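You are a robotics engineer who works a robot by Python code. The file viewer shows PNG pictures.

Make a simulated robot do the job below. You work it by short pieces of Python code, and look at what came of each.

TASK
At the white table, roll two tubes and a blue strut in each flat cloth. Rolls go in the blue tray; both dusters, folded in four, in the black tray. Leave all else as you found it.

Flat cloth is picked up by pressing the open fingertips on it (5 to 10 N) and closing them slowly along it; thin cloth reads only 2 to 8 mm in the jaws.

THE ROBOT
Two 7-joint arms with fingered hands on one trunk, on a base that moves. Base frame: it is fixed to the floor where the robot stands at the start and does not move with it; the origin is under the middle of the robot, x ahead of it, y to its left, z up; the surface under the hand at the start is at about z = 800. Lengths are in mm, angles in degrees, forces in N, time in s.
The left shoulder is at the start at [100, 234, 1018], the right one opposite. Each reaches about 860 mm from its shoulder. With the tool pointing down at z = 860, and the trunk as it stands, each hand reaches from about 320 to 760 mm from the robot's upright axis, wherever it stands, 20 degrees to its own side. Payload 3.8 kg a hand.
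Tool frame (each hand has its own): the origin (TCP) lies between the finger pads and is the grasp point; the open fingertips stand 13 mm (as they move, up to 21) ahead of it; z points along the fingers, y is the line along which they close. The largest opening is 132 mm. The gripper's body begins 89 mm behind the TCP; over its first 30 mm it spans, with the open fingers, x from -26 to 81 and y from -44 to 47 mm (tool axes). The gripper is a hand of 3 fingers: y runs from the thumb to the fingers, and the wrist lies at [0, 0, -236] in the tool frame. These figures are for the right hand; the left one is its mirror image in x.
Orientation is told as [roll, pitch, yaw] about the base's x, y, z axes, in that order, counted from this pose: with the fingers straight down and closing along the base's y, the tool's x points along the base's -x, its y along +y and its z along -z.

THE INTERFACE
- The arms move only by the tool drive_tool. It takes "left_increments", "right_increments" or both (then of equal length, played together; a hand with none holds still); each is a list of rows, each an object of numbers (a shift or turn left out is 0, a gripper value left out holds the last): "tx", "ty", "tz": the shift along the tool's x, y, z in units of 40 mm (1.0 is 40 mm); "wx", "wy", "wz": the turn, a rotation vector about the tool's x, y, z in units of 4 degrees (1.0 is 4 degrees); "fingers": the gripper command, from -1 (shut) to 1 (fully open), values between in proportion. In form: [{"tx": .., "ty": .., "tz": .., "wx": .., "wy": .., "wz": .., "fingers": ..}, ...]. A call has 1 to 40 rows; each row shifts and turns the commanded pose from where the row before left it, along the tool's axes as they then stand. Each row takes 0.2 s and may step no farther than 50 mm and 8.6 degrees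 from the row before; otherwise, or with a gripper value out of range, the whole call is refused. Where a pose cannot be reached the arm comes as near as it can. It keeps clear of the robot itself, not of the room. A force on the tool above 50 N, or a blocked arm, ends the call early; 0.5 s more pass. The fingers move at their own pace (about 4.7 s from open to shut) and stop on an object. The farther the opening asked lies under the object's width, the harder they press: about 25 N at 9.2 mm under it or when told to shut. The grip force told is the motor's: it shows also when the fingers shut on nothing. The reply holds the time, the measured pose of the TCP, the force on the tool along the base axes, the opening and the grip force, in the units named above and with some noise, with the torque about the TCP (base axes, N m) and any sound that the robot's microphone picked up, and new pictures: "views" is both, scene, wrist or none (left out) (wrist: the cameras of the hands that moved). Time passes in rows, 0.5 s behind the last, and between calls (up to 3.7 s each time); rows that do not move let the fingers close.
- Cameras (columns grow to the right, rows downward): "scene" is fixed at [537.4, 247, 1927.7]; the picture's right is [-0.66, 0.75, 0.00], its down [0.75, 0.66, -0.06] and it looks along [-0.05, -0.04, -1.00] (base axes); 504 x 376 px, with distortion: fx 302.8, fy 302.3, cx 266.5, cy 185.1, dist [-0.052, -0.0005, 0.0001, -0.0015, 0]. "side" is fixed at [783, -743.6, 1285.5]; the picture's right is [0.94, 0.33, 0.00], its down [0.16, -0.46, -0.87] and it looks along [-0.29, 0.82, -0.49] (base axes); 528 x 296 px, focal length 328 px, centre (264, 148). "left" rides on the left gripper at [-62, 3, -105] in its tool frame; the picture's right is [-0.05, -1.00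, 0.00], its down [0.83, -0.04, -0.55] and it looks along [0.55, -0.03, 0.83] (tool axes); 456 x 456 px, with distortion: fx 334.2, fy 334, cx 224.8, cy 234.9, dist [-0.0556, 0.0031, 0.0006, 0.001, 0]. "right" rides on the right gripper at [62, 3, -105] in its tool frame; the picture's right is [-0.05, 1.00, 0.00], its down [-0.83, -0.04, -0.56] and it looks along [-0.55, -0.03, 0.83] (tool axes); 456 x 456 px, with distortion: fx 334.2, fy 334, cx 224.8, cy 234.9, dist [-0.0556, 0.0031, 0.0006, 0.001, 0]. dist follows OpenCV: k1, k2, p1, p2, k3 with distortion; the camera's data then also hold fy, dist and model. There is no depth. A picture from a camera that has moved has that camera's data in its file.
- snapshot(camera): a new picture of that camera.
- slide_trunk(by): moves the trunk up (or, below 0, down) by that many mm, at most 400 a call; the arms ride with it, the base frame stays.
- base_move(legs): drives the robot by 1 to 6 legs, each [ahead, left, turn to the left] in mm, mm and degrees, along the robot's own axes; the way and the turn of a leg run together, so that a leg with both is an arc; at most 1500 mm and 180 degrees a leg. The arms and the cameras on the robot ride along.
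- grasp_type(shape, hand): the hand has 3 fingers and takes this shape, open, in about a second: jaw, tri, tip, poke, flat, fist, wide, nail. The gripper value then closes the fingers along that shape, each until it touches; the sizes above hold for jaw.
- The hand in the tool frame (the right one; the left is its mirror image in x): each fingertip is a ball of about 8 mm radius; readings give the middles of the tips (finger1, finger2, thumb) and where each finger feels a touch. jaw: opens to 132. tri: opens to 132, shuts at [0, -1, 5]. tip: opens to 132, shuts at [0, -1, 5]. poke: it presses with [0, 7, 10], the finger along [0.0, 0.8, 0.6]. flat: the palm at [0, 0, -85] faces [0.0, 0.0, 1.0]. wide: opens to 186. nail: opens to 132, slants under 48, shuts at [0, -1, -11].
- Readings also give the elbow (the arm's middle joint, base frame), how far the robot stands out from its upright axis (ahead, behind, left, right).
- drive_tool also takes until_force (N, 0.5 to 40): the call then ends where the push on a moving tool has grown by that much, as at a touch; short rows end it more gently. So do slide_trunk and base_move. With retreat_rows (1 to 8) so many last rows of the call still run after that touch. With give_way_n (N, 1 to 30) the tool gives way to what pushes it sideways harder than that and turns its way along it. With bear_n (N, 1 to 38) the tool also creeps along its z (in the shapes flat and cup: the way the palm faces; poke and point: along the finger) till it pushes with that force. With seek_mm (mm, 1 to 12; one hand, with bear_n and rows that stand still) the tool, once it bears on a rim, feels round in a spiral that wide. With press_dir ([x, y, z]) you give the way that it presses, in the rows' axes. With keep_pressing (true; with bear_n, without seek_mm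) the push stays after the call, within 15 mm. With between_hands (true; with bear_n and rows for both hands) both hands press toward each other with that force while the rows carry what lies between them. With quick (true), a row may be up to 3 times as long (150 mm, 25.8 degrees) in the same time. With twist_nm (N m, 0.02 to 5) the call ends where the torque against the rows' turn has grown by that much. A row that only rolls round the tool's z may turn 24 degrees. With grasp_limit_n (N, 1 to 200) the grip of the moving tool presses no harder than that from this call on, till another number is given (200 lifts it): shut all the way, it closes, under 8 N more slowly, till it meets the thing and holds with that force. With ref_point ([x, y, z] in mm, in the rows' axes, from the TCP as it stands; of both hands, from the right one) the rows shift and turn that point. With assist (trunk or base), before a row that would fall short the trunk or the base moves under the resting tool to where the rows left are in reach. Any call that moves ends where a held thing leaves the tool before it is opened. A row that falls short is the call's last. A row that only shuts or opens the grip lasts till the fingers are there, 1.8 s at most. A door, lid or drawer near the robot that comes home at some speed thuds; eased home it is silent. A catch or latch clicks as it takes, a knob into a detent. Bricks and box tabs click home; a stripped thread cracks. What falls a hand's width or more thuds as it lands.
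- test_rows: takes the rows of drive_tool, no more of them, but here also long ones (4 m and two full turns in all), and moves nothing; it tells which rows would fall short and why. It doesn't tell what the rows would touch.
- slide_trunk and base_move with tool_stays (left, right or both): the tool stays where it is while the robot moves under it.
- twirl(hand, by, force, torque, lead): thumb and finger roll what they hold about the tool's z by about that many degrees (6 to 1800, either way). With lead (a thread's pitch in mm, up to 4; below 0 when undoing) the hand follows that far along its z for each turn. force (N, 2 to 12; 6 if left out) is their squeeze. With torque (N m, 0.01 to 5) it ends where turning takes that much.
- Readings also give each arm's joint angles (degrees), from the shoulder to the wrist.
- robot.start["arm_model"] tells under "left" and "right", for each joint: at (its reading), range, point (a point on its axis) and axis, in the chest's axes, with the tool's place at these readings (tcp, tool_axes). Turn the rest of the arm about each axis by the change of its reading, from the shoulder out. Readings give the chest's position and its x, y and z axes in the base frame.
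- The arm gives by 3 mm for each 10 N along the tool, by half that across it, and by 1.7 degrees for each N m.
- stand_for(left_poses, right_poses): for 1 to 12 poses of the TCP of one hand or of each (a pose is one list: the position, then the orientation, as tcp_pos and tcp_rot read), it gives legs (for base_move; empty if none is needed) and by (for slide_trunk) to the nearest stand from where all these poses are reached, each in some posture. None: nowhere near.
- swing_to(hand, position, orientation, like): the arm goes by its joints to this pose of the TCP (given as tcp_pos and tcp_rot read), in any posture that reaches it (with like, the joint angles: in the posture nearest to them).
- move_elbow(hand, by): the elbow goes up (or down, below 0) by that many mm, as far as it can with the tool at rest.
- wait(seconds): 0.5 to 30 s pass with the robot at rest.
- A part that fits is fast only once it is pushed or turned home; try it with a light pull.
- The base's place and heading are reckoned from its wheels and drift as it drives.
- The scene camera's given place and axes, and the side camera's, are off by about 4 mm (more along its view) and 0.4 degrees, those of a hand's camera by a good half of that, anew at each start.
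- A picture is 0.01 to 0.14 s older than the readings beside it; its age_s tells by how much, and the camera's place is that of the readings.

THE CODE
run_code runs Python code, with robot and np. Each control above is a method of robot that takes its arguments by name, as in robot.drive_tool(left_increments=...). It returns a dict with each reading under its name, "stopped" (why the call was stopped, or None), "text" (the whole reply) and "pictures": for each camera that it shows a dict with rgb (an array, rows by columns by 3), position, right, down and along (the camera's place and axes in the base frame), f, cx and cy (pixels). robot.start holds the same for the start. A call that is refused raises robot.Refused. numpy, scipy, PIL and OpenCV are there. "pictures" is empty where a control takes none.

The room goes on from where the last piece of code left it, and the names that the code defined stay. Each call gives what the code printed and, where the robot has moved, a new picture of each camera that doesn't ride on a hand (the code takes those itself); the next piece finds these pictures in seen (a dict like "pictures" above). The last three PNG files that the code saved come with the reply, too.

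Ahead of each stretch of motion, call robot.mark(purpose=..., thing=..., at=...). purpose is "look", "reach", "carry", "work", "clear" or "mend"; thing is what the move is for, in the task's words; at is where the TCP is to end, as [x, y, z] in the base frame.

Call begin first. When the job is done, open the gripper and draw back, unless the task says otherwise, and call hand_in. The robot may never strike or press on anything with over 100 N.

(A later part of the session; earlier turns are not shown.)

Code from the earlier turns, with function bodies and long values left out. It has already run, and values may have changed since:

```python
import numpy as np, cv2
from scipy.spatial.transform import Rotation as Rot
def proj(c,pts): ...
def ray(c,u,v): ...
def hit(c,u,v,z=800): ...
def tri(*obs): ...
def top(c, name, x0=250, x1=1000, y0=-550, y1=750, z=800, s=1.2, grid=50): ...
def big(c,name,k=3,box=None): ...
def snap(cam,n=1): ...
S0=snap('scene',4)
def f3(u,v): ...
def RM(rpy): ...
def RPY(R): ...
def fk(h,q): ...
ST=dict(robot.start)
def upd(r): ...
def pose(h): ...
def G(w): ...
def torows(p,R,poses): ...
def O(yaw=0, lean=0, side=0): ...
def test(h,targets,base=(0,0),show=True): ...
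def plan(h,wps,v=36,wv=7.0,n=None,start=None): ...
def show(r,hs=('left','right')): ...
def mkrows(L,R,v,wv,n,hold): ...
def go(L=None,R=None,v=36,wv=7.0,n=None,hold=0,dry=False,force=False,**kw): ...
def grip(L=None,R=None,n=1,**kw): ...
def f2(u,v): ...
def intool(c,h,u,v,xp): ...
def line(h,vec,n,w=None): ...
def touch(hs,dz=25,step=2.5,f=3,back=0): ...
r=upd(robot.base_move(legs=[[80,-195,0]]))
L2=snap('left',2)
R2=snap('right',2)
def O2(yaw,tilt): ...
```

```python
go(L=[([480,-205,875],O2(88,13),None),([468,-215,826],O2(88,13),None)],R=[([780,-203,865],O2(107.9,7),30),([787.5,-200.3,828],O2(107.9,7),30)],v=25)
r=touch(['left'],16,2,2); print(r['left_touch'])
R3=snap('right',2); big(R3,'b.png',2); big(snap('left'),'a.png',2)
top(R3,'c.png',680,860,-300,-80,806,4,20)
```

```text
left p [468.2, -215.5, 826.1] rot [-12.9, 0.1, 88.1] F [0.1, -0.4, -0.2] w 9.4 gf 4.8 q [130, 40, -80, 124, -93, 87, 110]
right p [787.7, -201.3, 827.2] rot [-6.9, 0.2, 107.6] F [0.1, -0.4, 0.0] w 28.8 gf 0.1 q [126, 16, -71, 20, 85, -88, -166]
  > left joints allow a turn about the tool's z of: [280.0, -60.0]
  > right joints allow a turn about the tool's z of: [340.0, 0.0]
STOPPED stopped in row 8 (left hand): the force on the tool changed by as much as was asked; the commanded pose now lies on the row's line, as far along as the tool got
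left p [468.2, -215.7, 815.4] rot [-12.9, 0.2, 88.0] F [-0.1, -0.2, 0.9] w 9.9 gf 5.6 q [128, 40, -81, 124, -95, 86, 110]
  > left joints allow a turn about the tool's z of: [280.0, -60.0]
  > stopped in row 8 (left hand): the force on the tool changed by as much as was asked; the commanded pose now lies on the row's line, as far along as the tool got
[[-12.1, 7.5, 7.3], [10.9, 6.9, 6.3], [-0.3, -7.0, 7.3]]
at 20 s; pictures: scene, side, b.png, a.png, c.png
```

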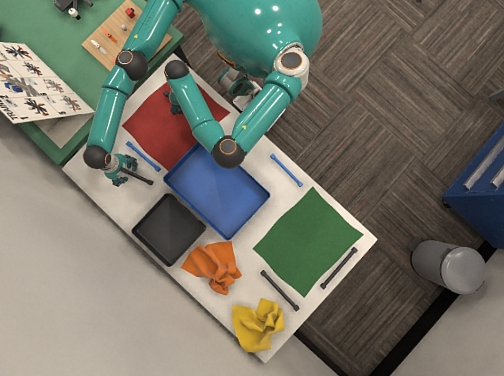

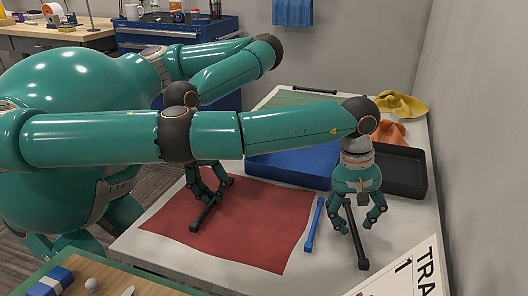

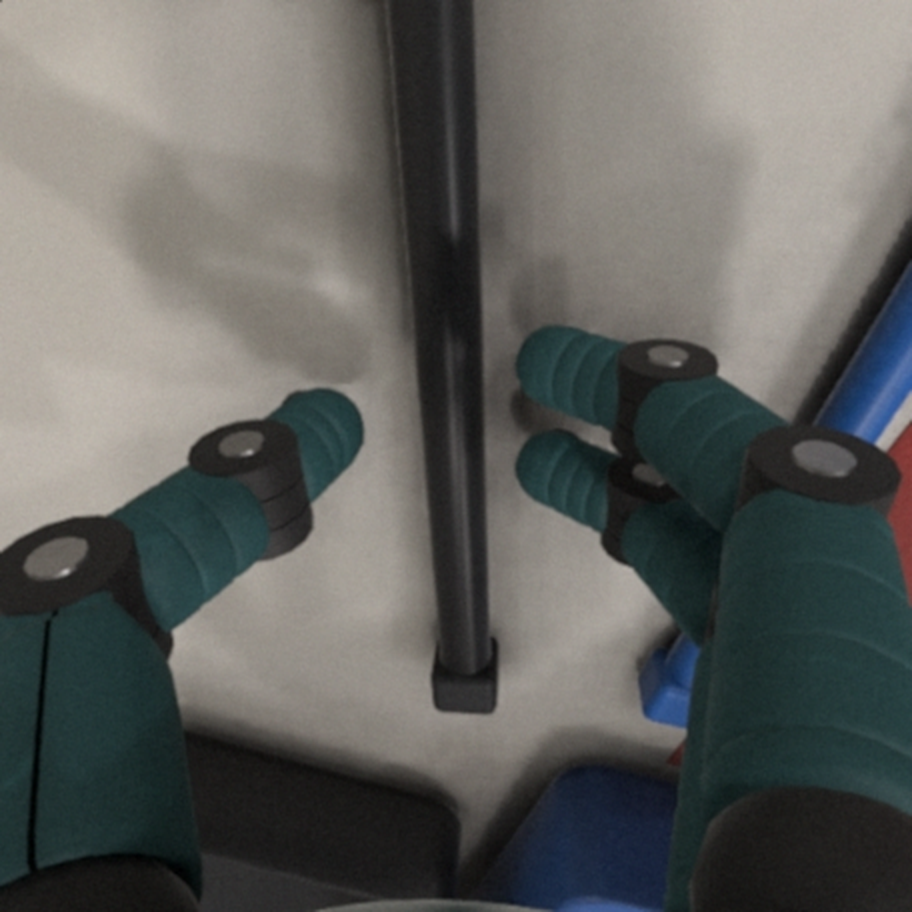

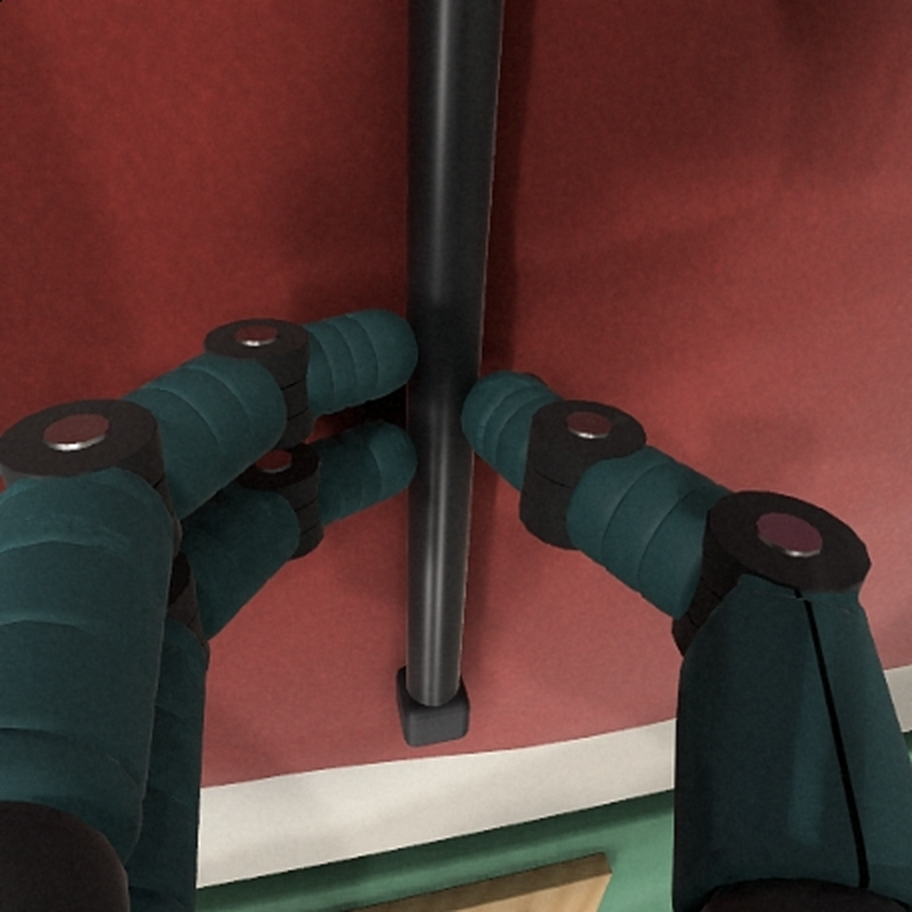

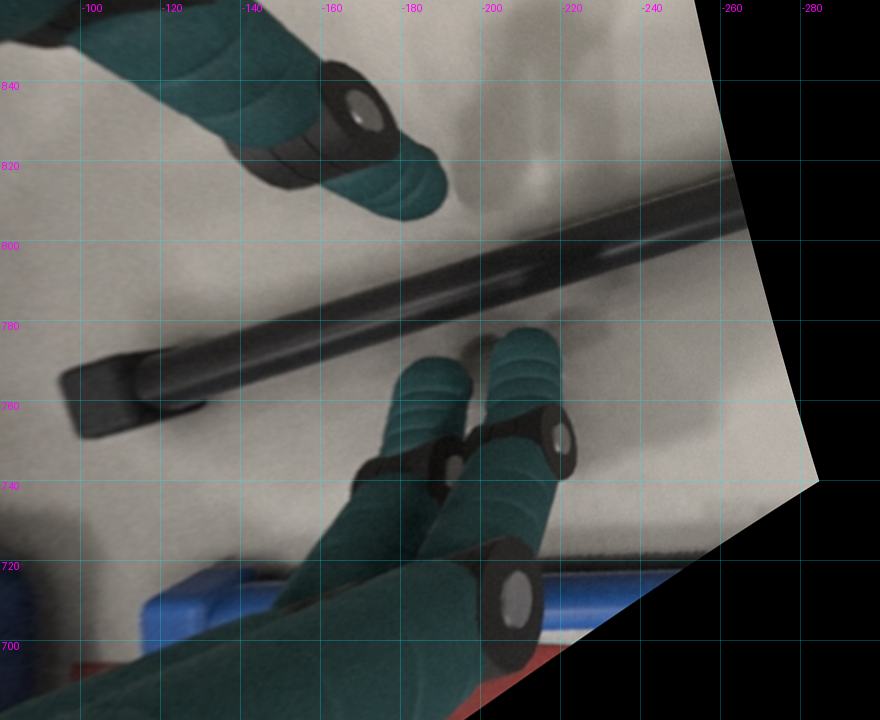

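```python
robot.mark(purpose='clear',thing='first tube on the red cloth',at=[400,-60,890])
grip(L=26)
go(L=[([462,-213,850],O2(88,12),26),([410,-50,890],O2(88,0),26)])
robot.mark(purpose='reach',thing='far tube',at=[787,-201,812])
r=touch(['right'],22,2.5,2.5,back=1); print(r.get('right_touch'))
r=grip(R=0,grasp_limit_n=12); print(r.get('right_touch'))
robot.mark(purpose='carry',thing='second tube to the red cloth',at=[495,-210,830])
r=go(R=[([784,-202,840],O2(107.9,7),None),([720,-208,868],O2(100,7),None),([560,-210,865],O2(89,7),None),([503,-209,848],O2(88,7),None)]); print(r.get('right_touch'))
R3=snap('right',3); big(R3,'b.png',2); top(R3,'c.png',400,580,-340,-60,808,4,20)
L3=snap('left',3); big(L3,'a.png',2)
```

```text
left p [468.4, -215.5, 815.2] rot [-12.9, 0.2, 88.0] F [0.3, 0.0, 0.4] w 25.4 gf 0.0 q [128, 40, -81, 124, -95, 86, 110]
  > left joints allow a turn about the tool's z of: [280.0, -60.0]
left p [409.2, -49.6, 890.3] rot [-0.2, -0.1, 88.0] F [0.0, -0.7, 0.2] w 25.2 gf 0.0 q [126, 75, -66, 140, -67, 91, 93]
  > left joints allow a turn about the tool's z of: [270.0, -80.0]
right p [787.2, -201.0, 822.4] rot [-6.9, 0.2, 107.6] F [0.1, -0.1, 0.1] w 28.6 gf 0.0 q [125, 17, -71, 21, 85, -87, -166]
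  > right joints allow a turn about the tool's z of: [340.0, 0.0]
  > a touch in row 5; it went on from row 10
None
right p [787.3, -201.3, 822.4] rot [-6.9, 0.2, 107.6] F [-0.1, 0.0, 0.1] w 9.4 gf 11.8 q [125, 17, -71, 21, 85, -87, -166]
  > right joints allow a turn about the tool's z of: [340.0, 0.0]
[[12.5, 7.3, 6.2], [-12.2, 6.9, 5.9], [0.6, -4.3, 5.9]]
right p [503.3, -208.9, 847.8] rot [-7.0, 0.0, 88.0] F [0.3, 0.3, 0.1] w 9.2 gf 12.0 q [119, 45, -67, 118, 90, -97, -79]
  > right joints allow a turn about the tool's z of: [250.0, -90.0]
[[12.9, 7.1, 5.2], [-11.5, 7.4, 5.8], [0.7, -3.9, 5.3]]
at 29 s; pictures: scene, side, b.png, c.png, a.png
```

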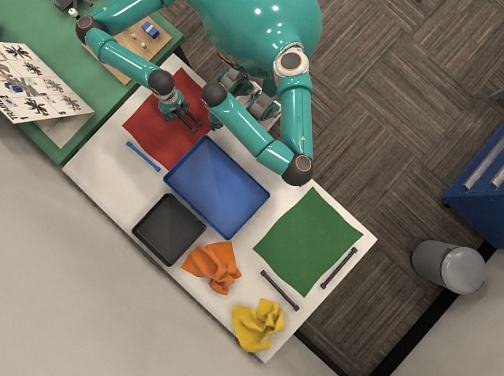

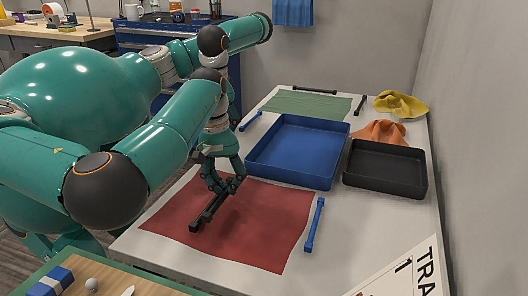

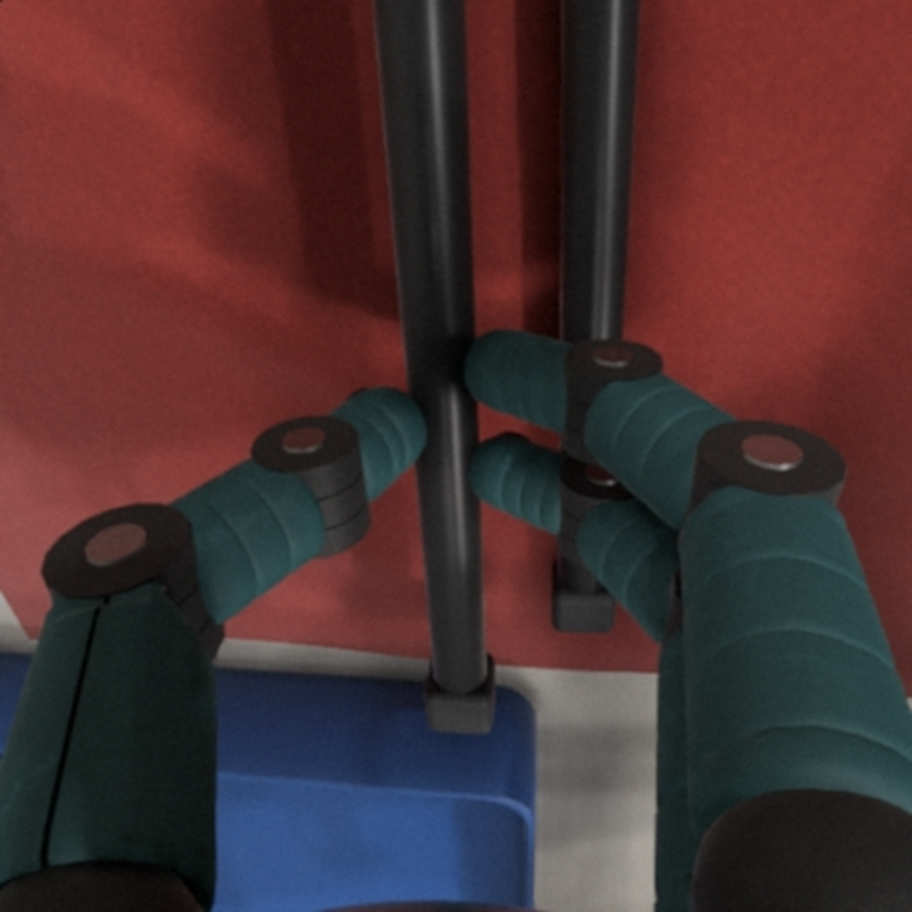

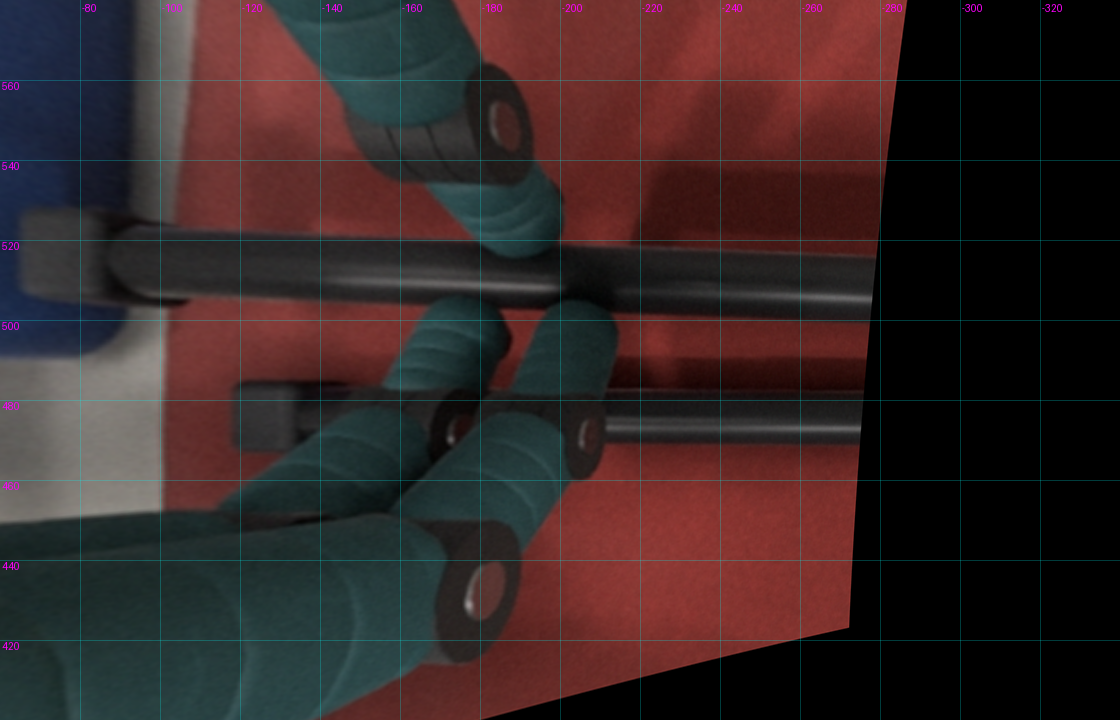

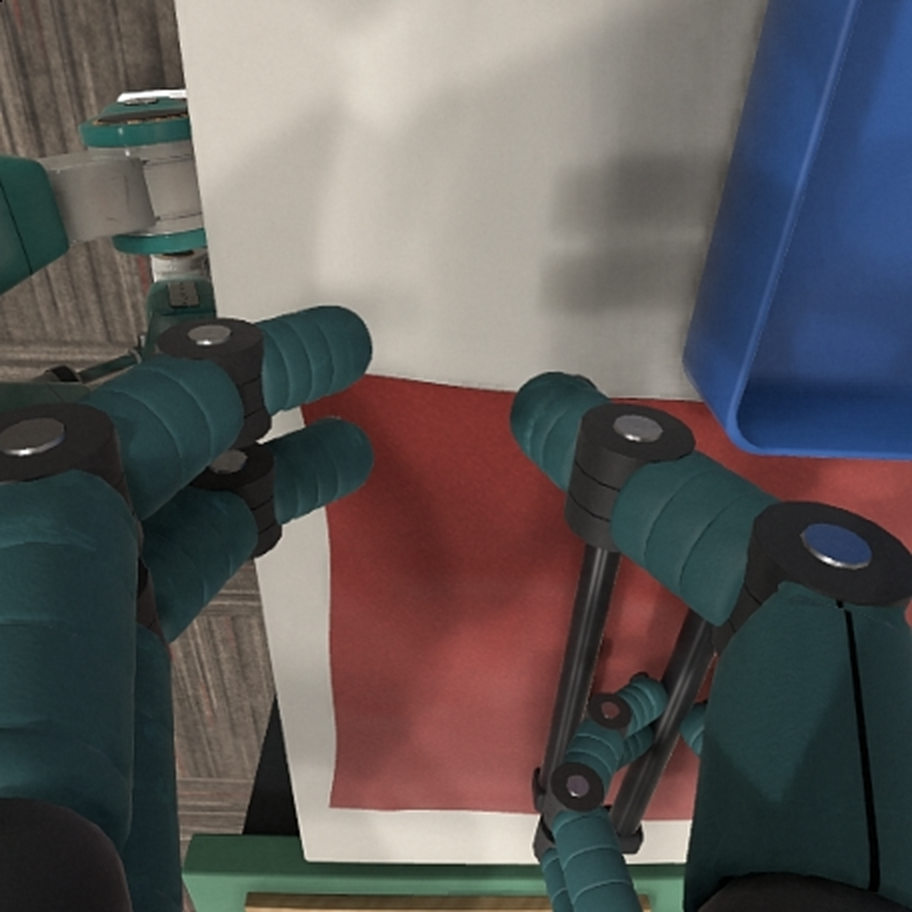

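```python
a=hit(R3,*f2(583,631),821); b=hit(R3,*f2(460,731),851); print(a,b)
dy=a[1]-b[1]
print(hit(R3,*f2(600,20),812),hit(R3,*f2(594,320),812),hit(R3,*f2(421,20),842),hit(R3,*f2(461,680),842))
go(R=[([495.5,-209+dy,835],O2(90,7),None)],v=10)
R4=snap('right',2); big(R4,'b.png',2)
print(hit(R4,*f2(600,20),812))
```

```text
[ 476.50490516 -132.32133206  821.        ] [ 507.31020264 -127.81926489  851.        ]
[ 475.770535   -272.18385495  812.        ] [ 475.65271959 -217.43728717  812.        ] [ 502.04377173 -274.02011019  842.        ] [ 507.40147833 -136.00286356  842.        ]
right p [495.4, -213.2, 834.8] rot [-6.8, 0.0, 89.8] F [0.0, 0.0, -0.3] w 9.2 gf 11.3 q [118, 46, -67, 120, 89, -96, -80]
  > right joints allow a turn about the tool's z of: [250.0, -90.0]
[ 470.80686846 -277.39396377  812.        ]
at 30 s; pictures: scene, side, b.png
```

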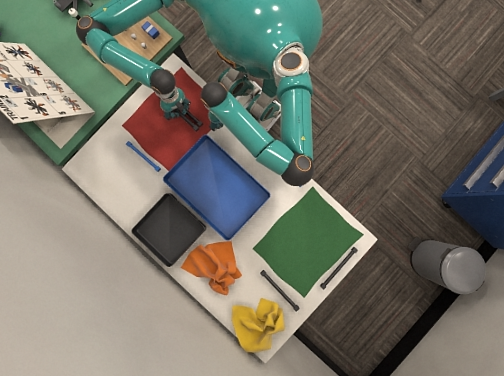

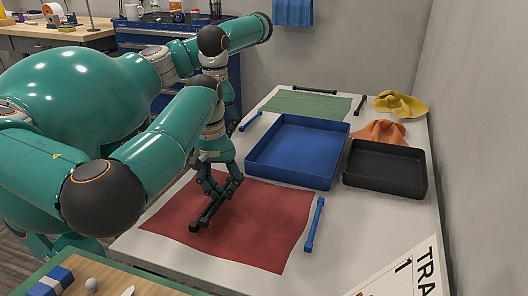

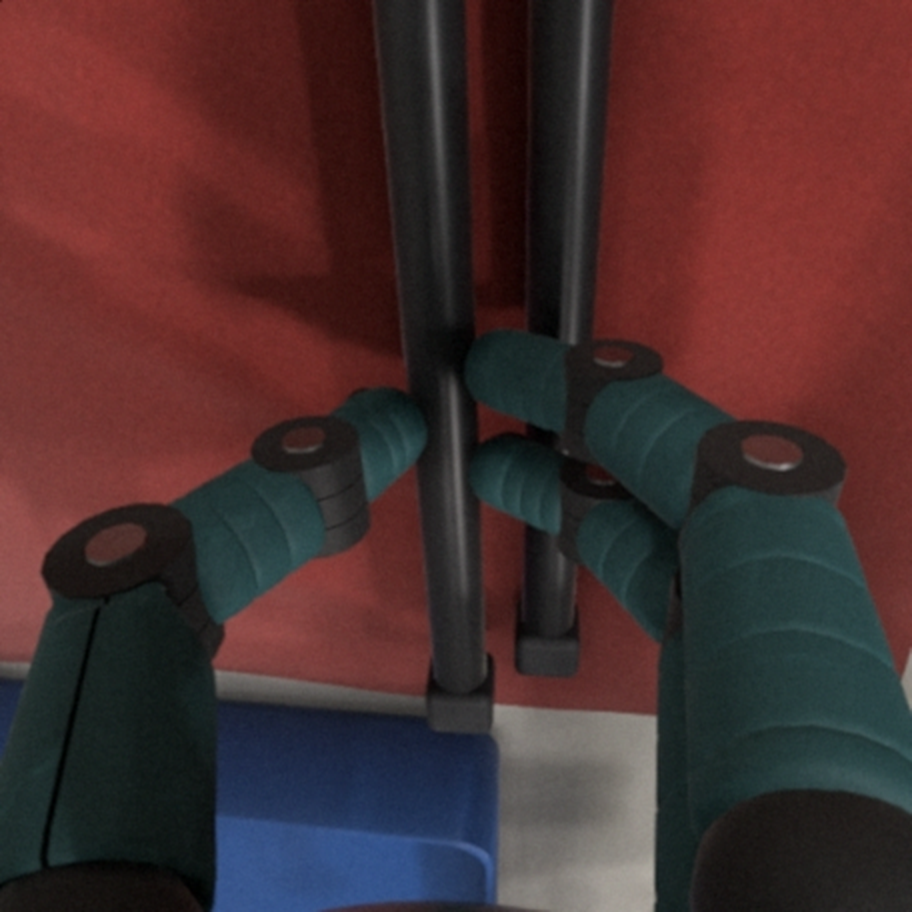

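```python
robot.mark(purpose='clear',thing='second tube',at=[500,-213,860])
grip(R=16)
robot.mark(purpose='reach',thing='blue strut by the red cloth',at=[709,-203,820])
go(R=[([497,-213,858],O2(90,6),26),([660,-205,868],O2(92,0),26),([710,-203,834],O2(92,0),26)])
R4=snap('right',2); big(R4,'b.png',2); top(R4,'c.png',640,780,-300,-80,812,4,20)
big(snap('side',2),'a.png',5,(150,160,350,290))
```

```text
right p [495.5, -213.1, 834.9] rot [-6.8, 0.0, 89.8] F [0.0, 0.1, 0.0] w 16.0 gf 0.0 q [118, 46, -67, 120, 89, -96, -80]
  > right joints allow a turn about the tool's z of: [250.0, -90.0]
right p [709.9, -202.5, 835.3] rot [-0.2, 0.1, 92.3] F [-0.2, -0.2, -0.2] w 25.8 gf 0.1 q [122, 30, -70, 55, 88, -96, -130]
  > right joints allow a turn about the tool's z of: [300.0, -40.0]
at 33 s; pictures: scene, side, b.png, c.png, a.png
```

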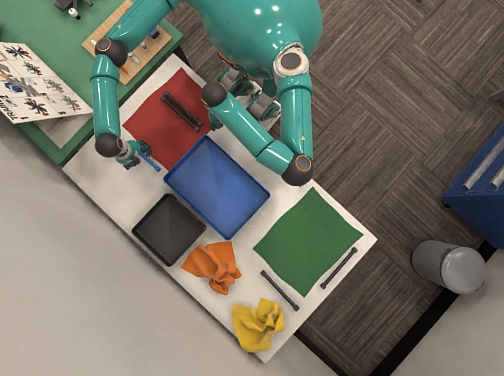

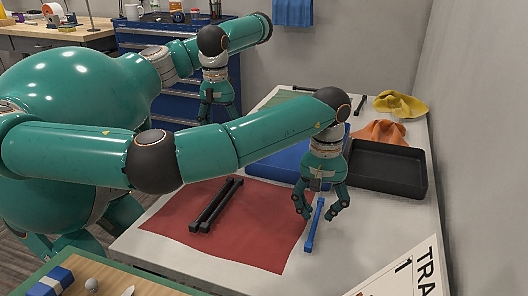

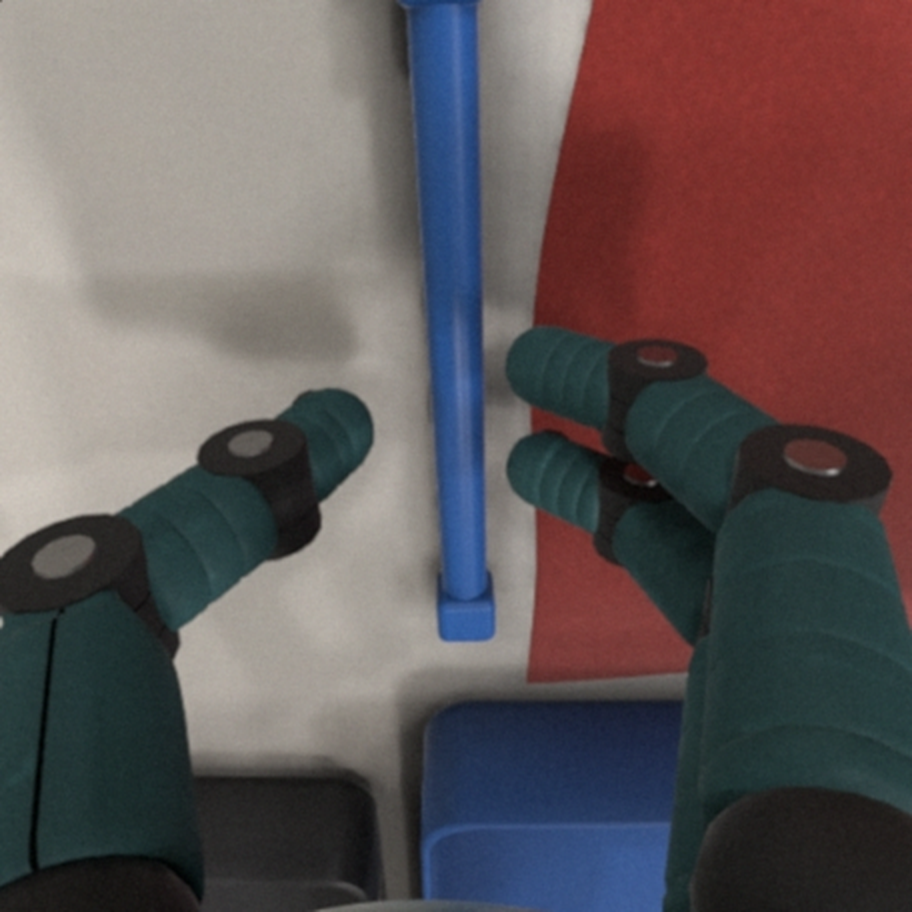

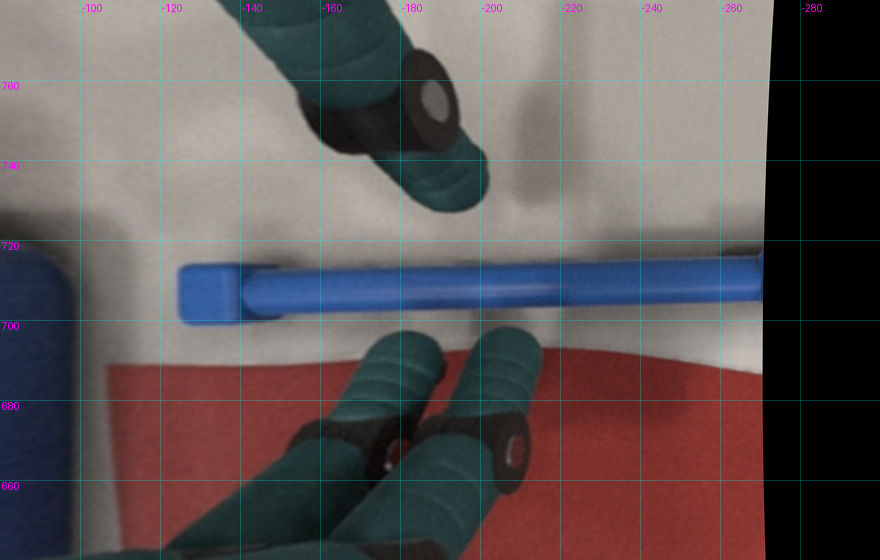

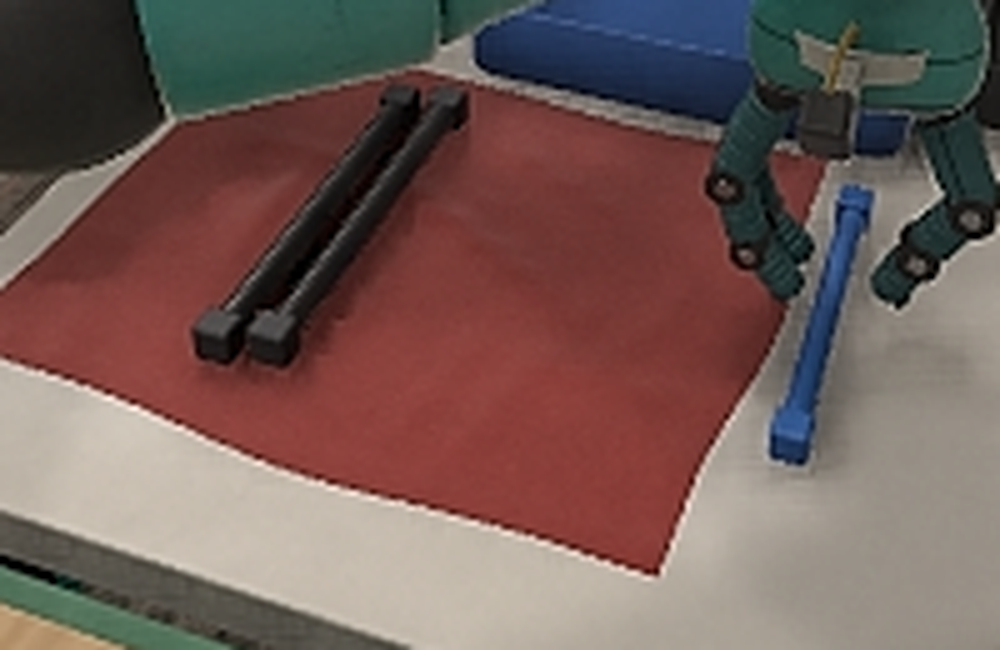

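```python
p,R=pose('right')
rows=torows(p,R,[(p+(np.array([708.8,-205.5,822])-p)*k,R,None) for k in (.5,1)])+line('right',[0,0,-10],5)+line('right',[0,0,1.5],1)
r=upd(robot.drive_tool(right_increments=rows,until_force=2.5,retreat_rows=1)); show(r,['right'])
r=grip(R=0,grasp_limit_n=12); print(r.get('right_touch'))
robot.mark(purpose='carry',thing='blue strut onto the tubes',at=[486,-215,836])
r=go(R=[([706,-206,842],O2(92,0),None),([660,-208,865],O2(91,0),None),([520,-214,868],O2(90,0),None),([487,-215,852],O2(90,0),None)]); print(r.get('right_touch'))
R4=snap('right',3); big(R4,'b.png',2); top(R4,'c.png',420,560,-300,-80,815,4,20)
```

```text
right p [708.6, -205.9, 819.3] rot [-0.3, 0.1, 92.3] F [0.4, -0.2, 0.0] w 26.0 gf 0.0 q [120, 31, -70, 57, 87, -95, -130]
  > right joints allow a turn about the tool's z of: [300.0, -40.0]
  > a touch in row 6; it went on from row 8
right p [708.8, -206.0, 819.2] rot [-0.3, 0.1, 92.3] F [0.2, -0.3, -0.2] w 8.8 gf 11.9 q [120, 31, -70, 57, 87, -95, -130]
  > right joints allow a turn about the tool's z of: [300.0, -40.0]
[[12.3, 7.2, 5.4], [-12.3, 6.4, 5.9], [0.0, -3.7, 6.3]]
right p [486.4, -214.9, 852.6] rot [0.1, 0.1, 90.1] F [-0.1, -0.1, -1.0] w 8.6 gf 12.0 q [117, 46, -64, 116, 97, -99, -83]
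  > right joints allow a turn about the tool's z of: [260.0, -90.0]
[[11.7, 7.0, 5.9], [-12.1, 7.0, 5.1], [-0.3, -4.4, 5.9]]
at 39 s; pictures: scene, side, b.png, c.png
```

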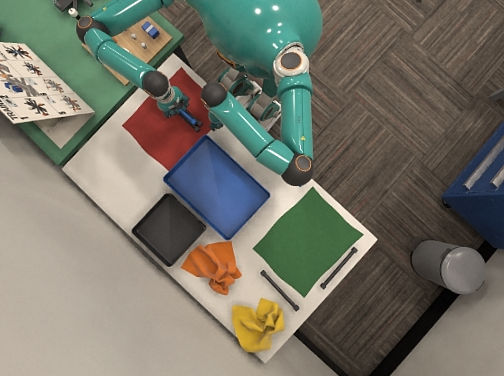

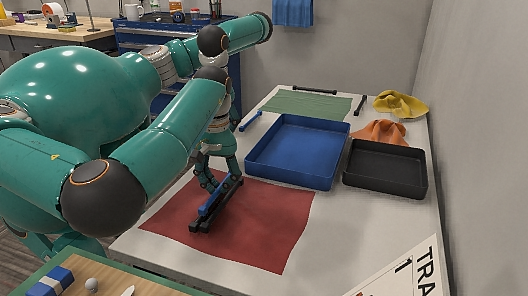

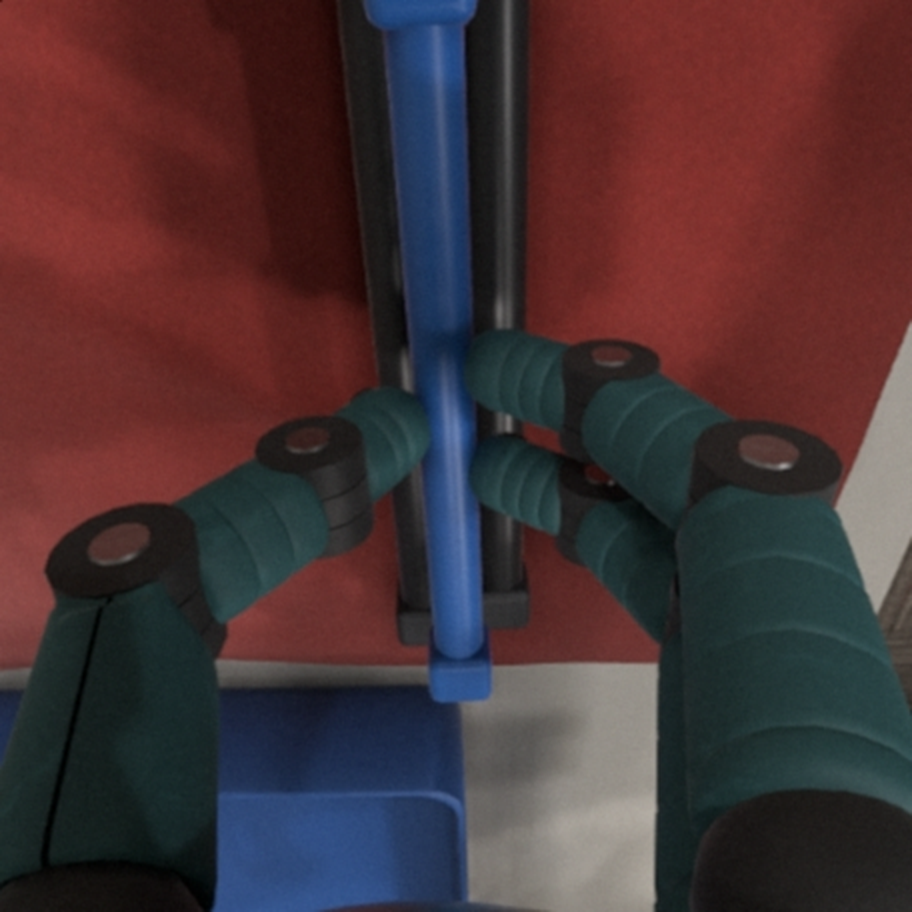

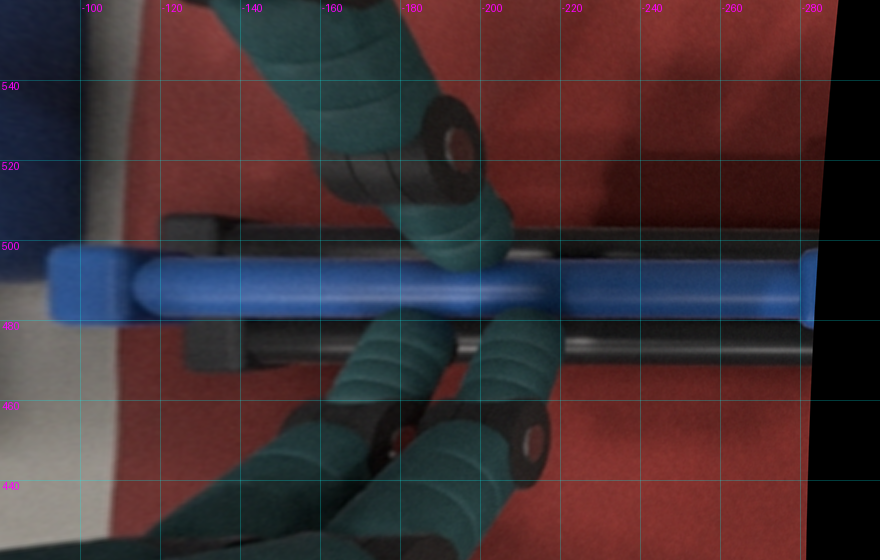

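```python
r=touch(['right'],26,2.6,1.5)
robot.mark(purpose='clear',thing='blue strut',at=[486,-215,865])
grip(R=18)
top(L3,'a.png',330,520,-380,-40,799,3,20)
```

```text
STOPPED stopped in row 8 (right hand): the force on the tool changed by as much as was asked; the commanded pose now lies on the row's line, as far along as the tool got
right p [486.6, -214.0, 835.4] rot [0.3, 0.1, 90.1] F [-0.2, -0.2, 0.3] w 8.4 gf 11.8 q [115, 45, -65, 116, 95, -98, -83]
  > right joints allow a turn about the tool's z of: [250.0, -90.0]
  > stopped in row 8 (right hand): the force on the tool changed by as much as was asked; the commanded pose now lies on the row's line, as far along as the tool got
right p [486.7, -214.0, 835.3] rot [0.3, 0.1, 90.1] F [-0.3, 0.0, -0.3] w 18.3 gf 0.1 q [115, 45, -65, 116, 95, -98, -83]
  > right joints allow a turn about the tool's z of: [250.0, -90.0]
at 43 s; pictures: scene, side, a.png
```

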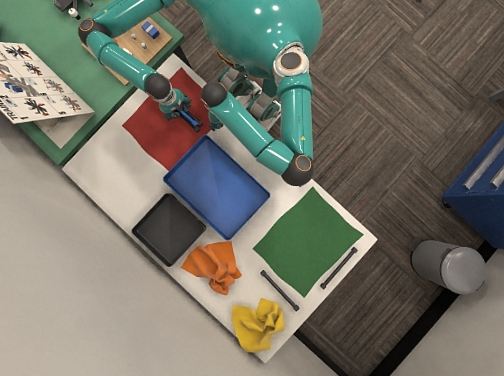

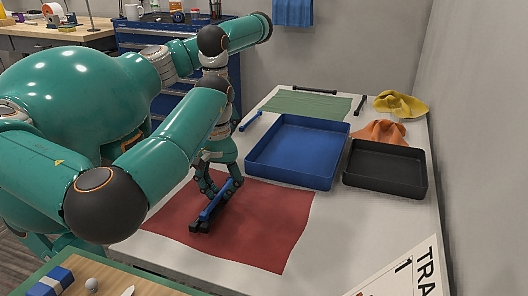

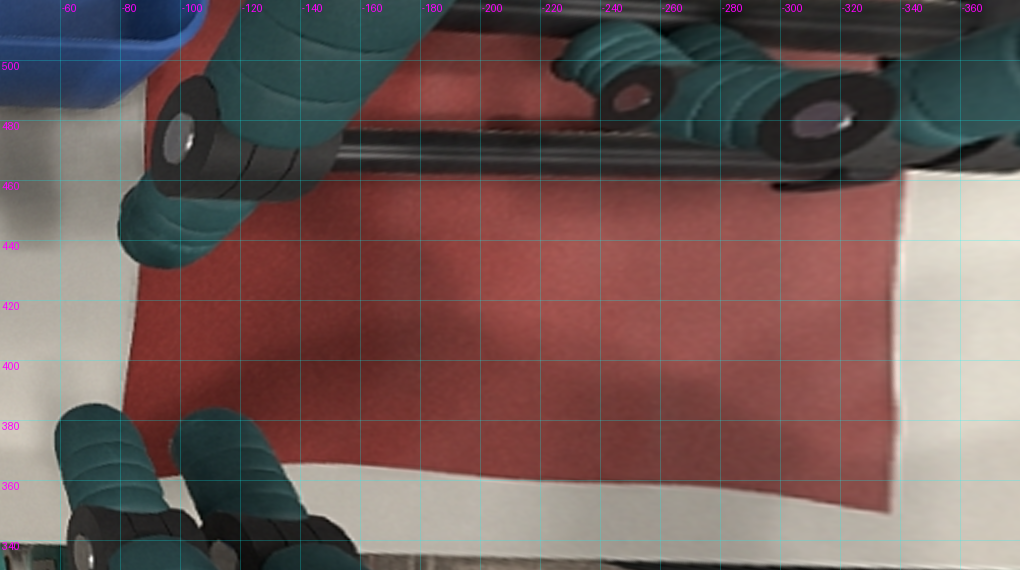

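```python
robot.mark(purpose='reach',thing='near edge of the red cloth',at=[392,-210,818])
go(L=[([398,-100,868],O2(89,0),30),([390,-133,830],O2(89,0),30)],R=[([484,-217,865],O2(89,0),30),([420,-272,865],O2(88,0),30),([391,-287,835],O2(87,0),30)],v=30)
L4=snap('left',2);R4=snap('right',2)
top(L4,'a.png',330,520,-380,-40,798,3,20); top(R4,'b.png',330,520,-380,-40,804,3,20); big(L4,'c.png',2)
```

```text
left p [389.9, -133.2, 830.7] rot [0.2, 0.0, 88.8] F [0.2, 0.0, 0.4] w 29.0 gf 0.1 q [124, 54, -74, 139, -80, 86, 111]
right p [390.9, -287.1, 835.5] rot [-0.2, -0.3, 86.9] F [-0.5, -0.2, -0.1] w 30.2 gf 0.1 q [112, 57, -60, 142, 100, -96, -66]
  > left joints allow a turn about the tool's z of: [280.0, -60.0]
  > right joints allow a turn about the tool's z of: [240.0, -110.0]
at 44 s; pictures: scene, side, a.png, b.png, c.png
```

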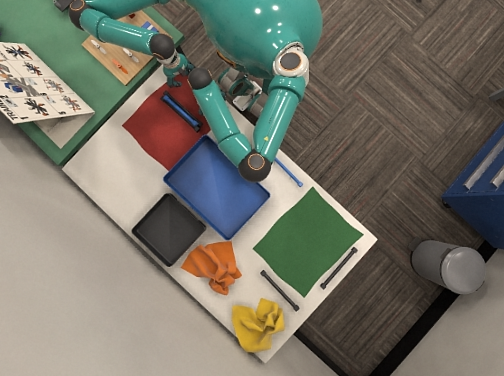

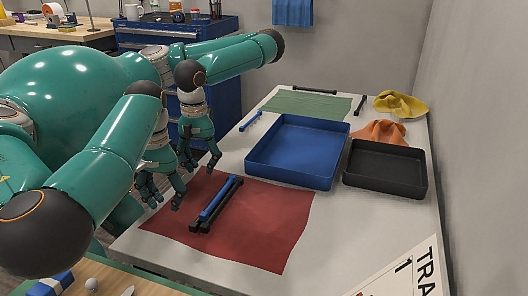

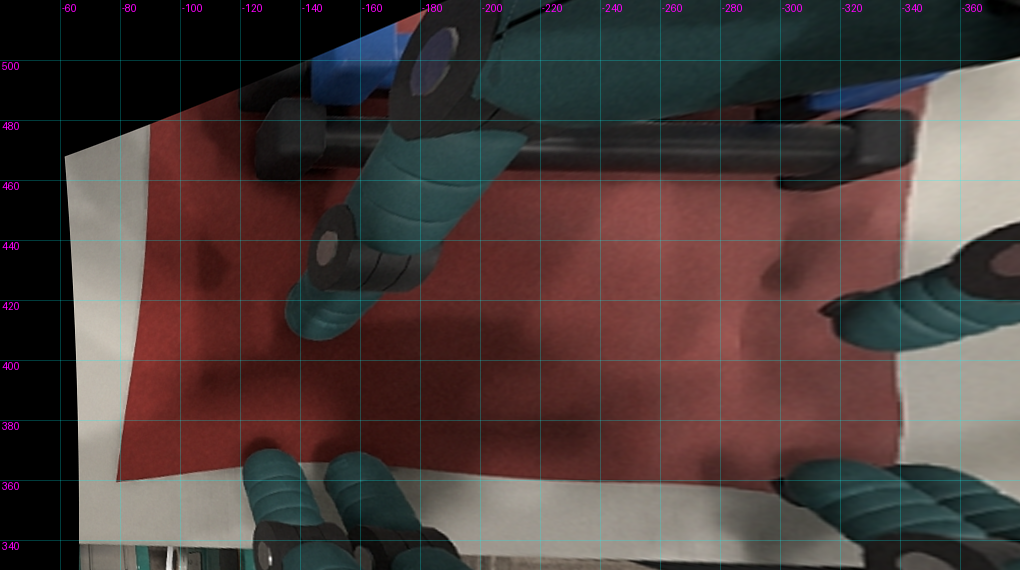

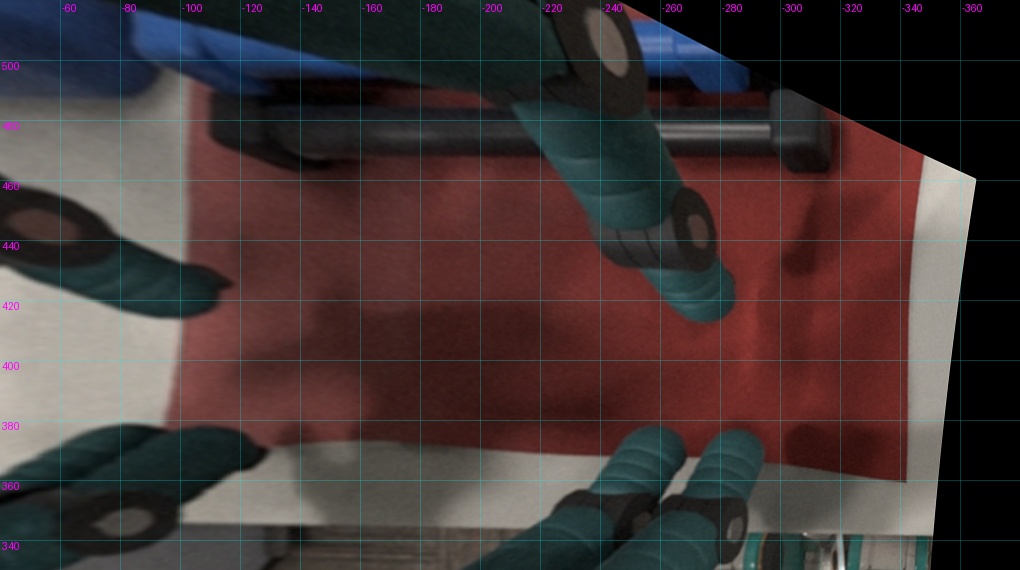

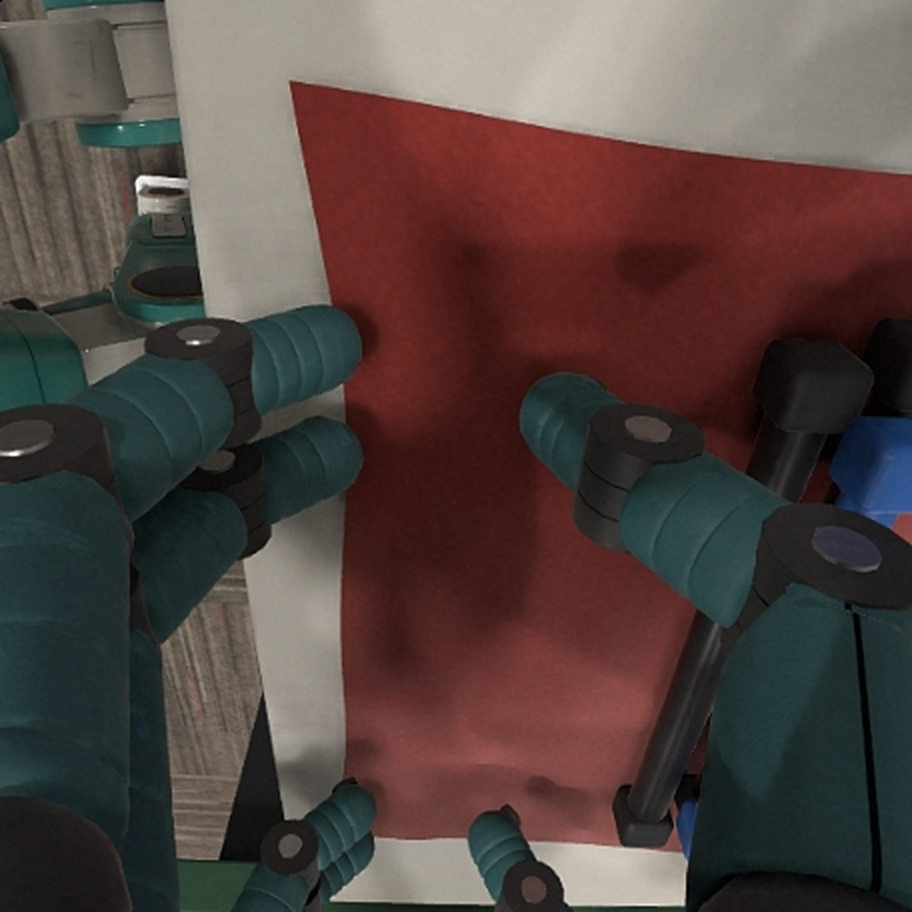

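```python
def press(hs,dz=10,f=7,n=5):
    a={h+'_increments':line(h,[0,0,-dz],2)+[{}]*n for h in hs}
    r=upd(robot.drive_tool(**a,bear_n=f)); show(r,hs)
    for h in hs: print(r.get(h+'_touch'))
    return r
def pinch(hs,w0,keep,f=7,lim=200):
    # keep: +1 the fingers stay put, -1 the thumb stays put, 0 both slide
    ws=list(np.linspace(w0,0,int(w0/3.6)+1)[1:]); a={}
    for h in hs:
        k=keep[h] if isinstance(keep,dict) else keep
        rows=[];last=w0
        for w in ws:
            rows.append({'ty':k*(last-w)/2/40,'fingers':G(w)}); last=w
        a[h+'_increments']=rows+[{}]*3
    r=upd(robot.drive_tool(**a,bear_n=f,grasp_limit_n=lim)); show(r,hs)
    for h in hs: print(r.get(h+'_touch'))
    return r
press(['left','right'],13)
robot.mark(purpose='work',thing='pinch up the near edge of the red cloth',at=[405,-210,815])
pinch(['left','right'],30,-1)
big(snap('left'),'a.png',2);big(snap('right'),'b.png',2);big(snap('side',2),'c.png',5,(100,140,330,290))
```

```text
left p [389.6, -133.2, 812.2] rot [0.2, 0.1, 88.7] F [-0.2, -0.1, 7.0] w 29.8 gf 0.1 q [121, 53, -75, 139, -83, 86, 111]
right p [390.6, -286.4, 815.9] rot [0.0, -0.5, 86.9] F [-0.2, -0.9, 6.7] w 30.2 gf 0.1 q [109, 56, -62, 142, 96, -95, -66]
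  > left joints allow a turn about the tool's z of: [280.0, -60.0]
  > right joints allow a turn about the tool's z of: [240.0, -100.0]
None
None
STOPPED stopped in row 4 (right hand): the held thing left the tool; the commanded pose is now the measured one
left p [394.8, -132.9, 810.0] rot [0.2, 0.0, 88.7] F [-0.2, -0.4, 0.1] w 11.5 gf 14.5 q [121, 53, -76, 138, -84, 86, 110]
right p [395.6, -286.8, 812.7] rot [-0.1, -0.4, 86.9] F [0.1, -0.1, 0.1] w 8.4 gf 16.5 q [109, 57, -63, 142, 95, -95, -67]
  > left joints allow a turn about the tool's z of: [280.0, -60.0]
  > right joints allow a turn about the tool's z of: [240.0, -100.0]
  > stopped in row 4 (right hand): the held thing left the tool; the commanded pose is now the measured one
None
None
at 49 s; pictures: scene, side, a.png, b.png, c.png
```

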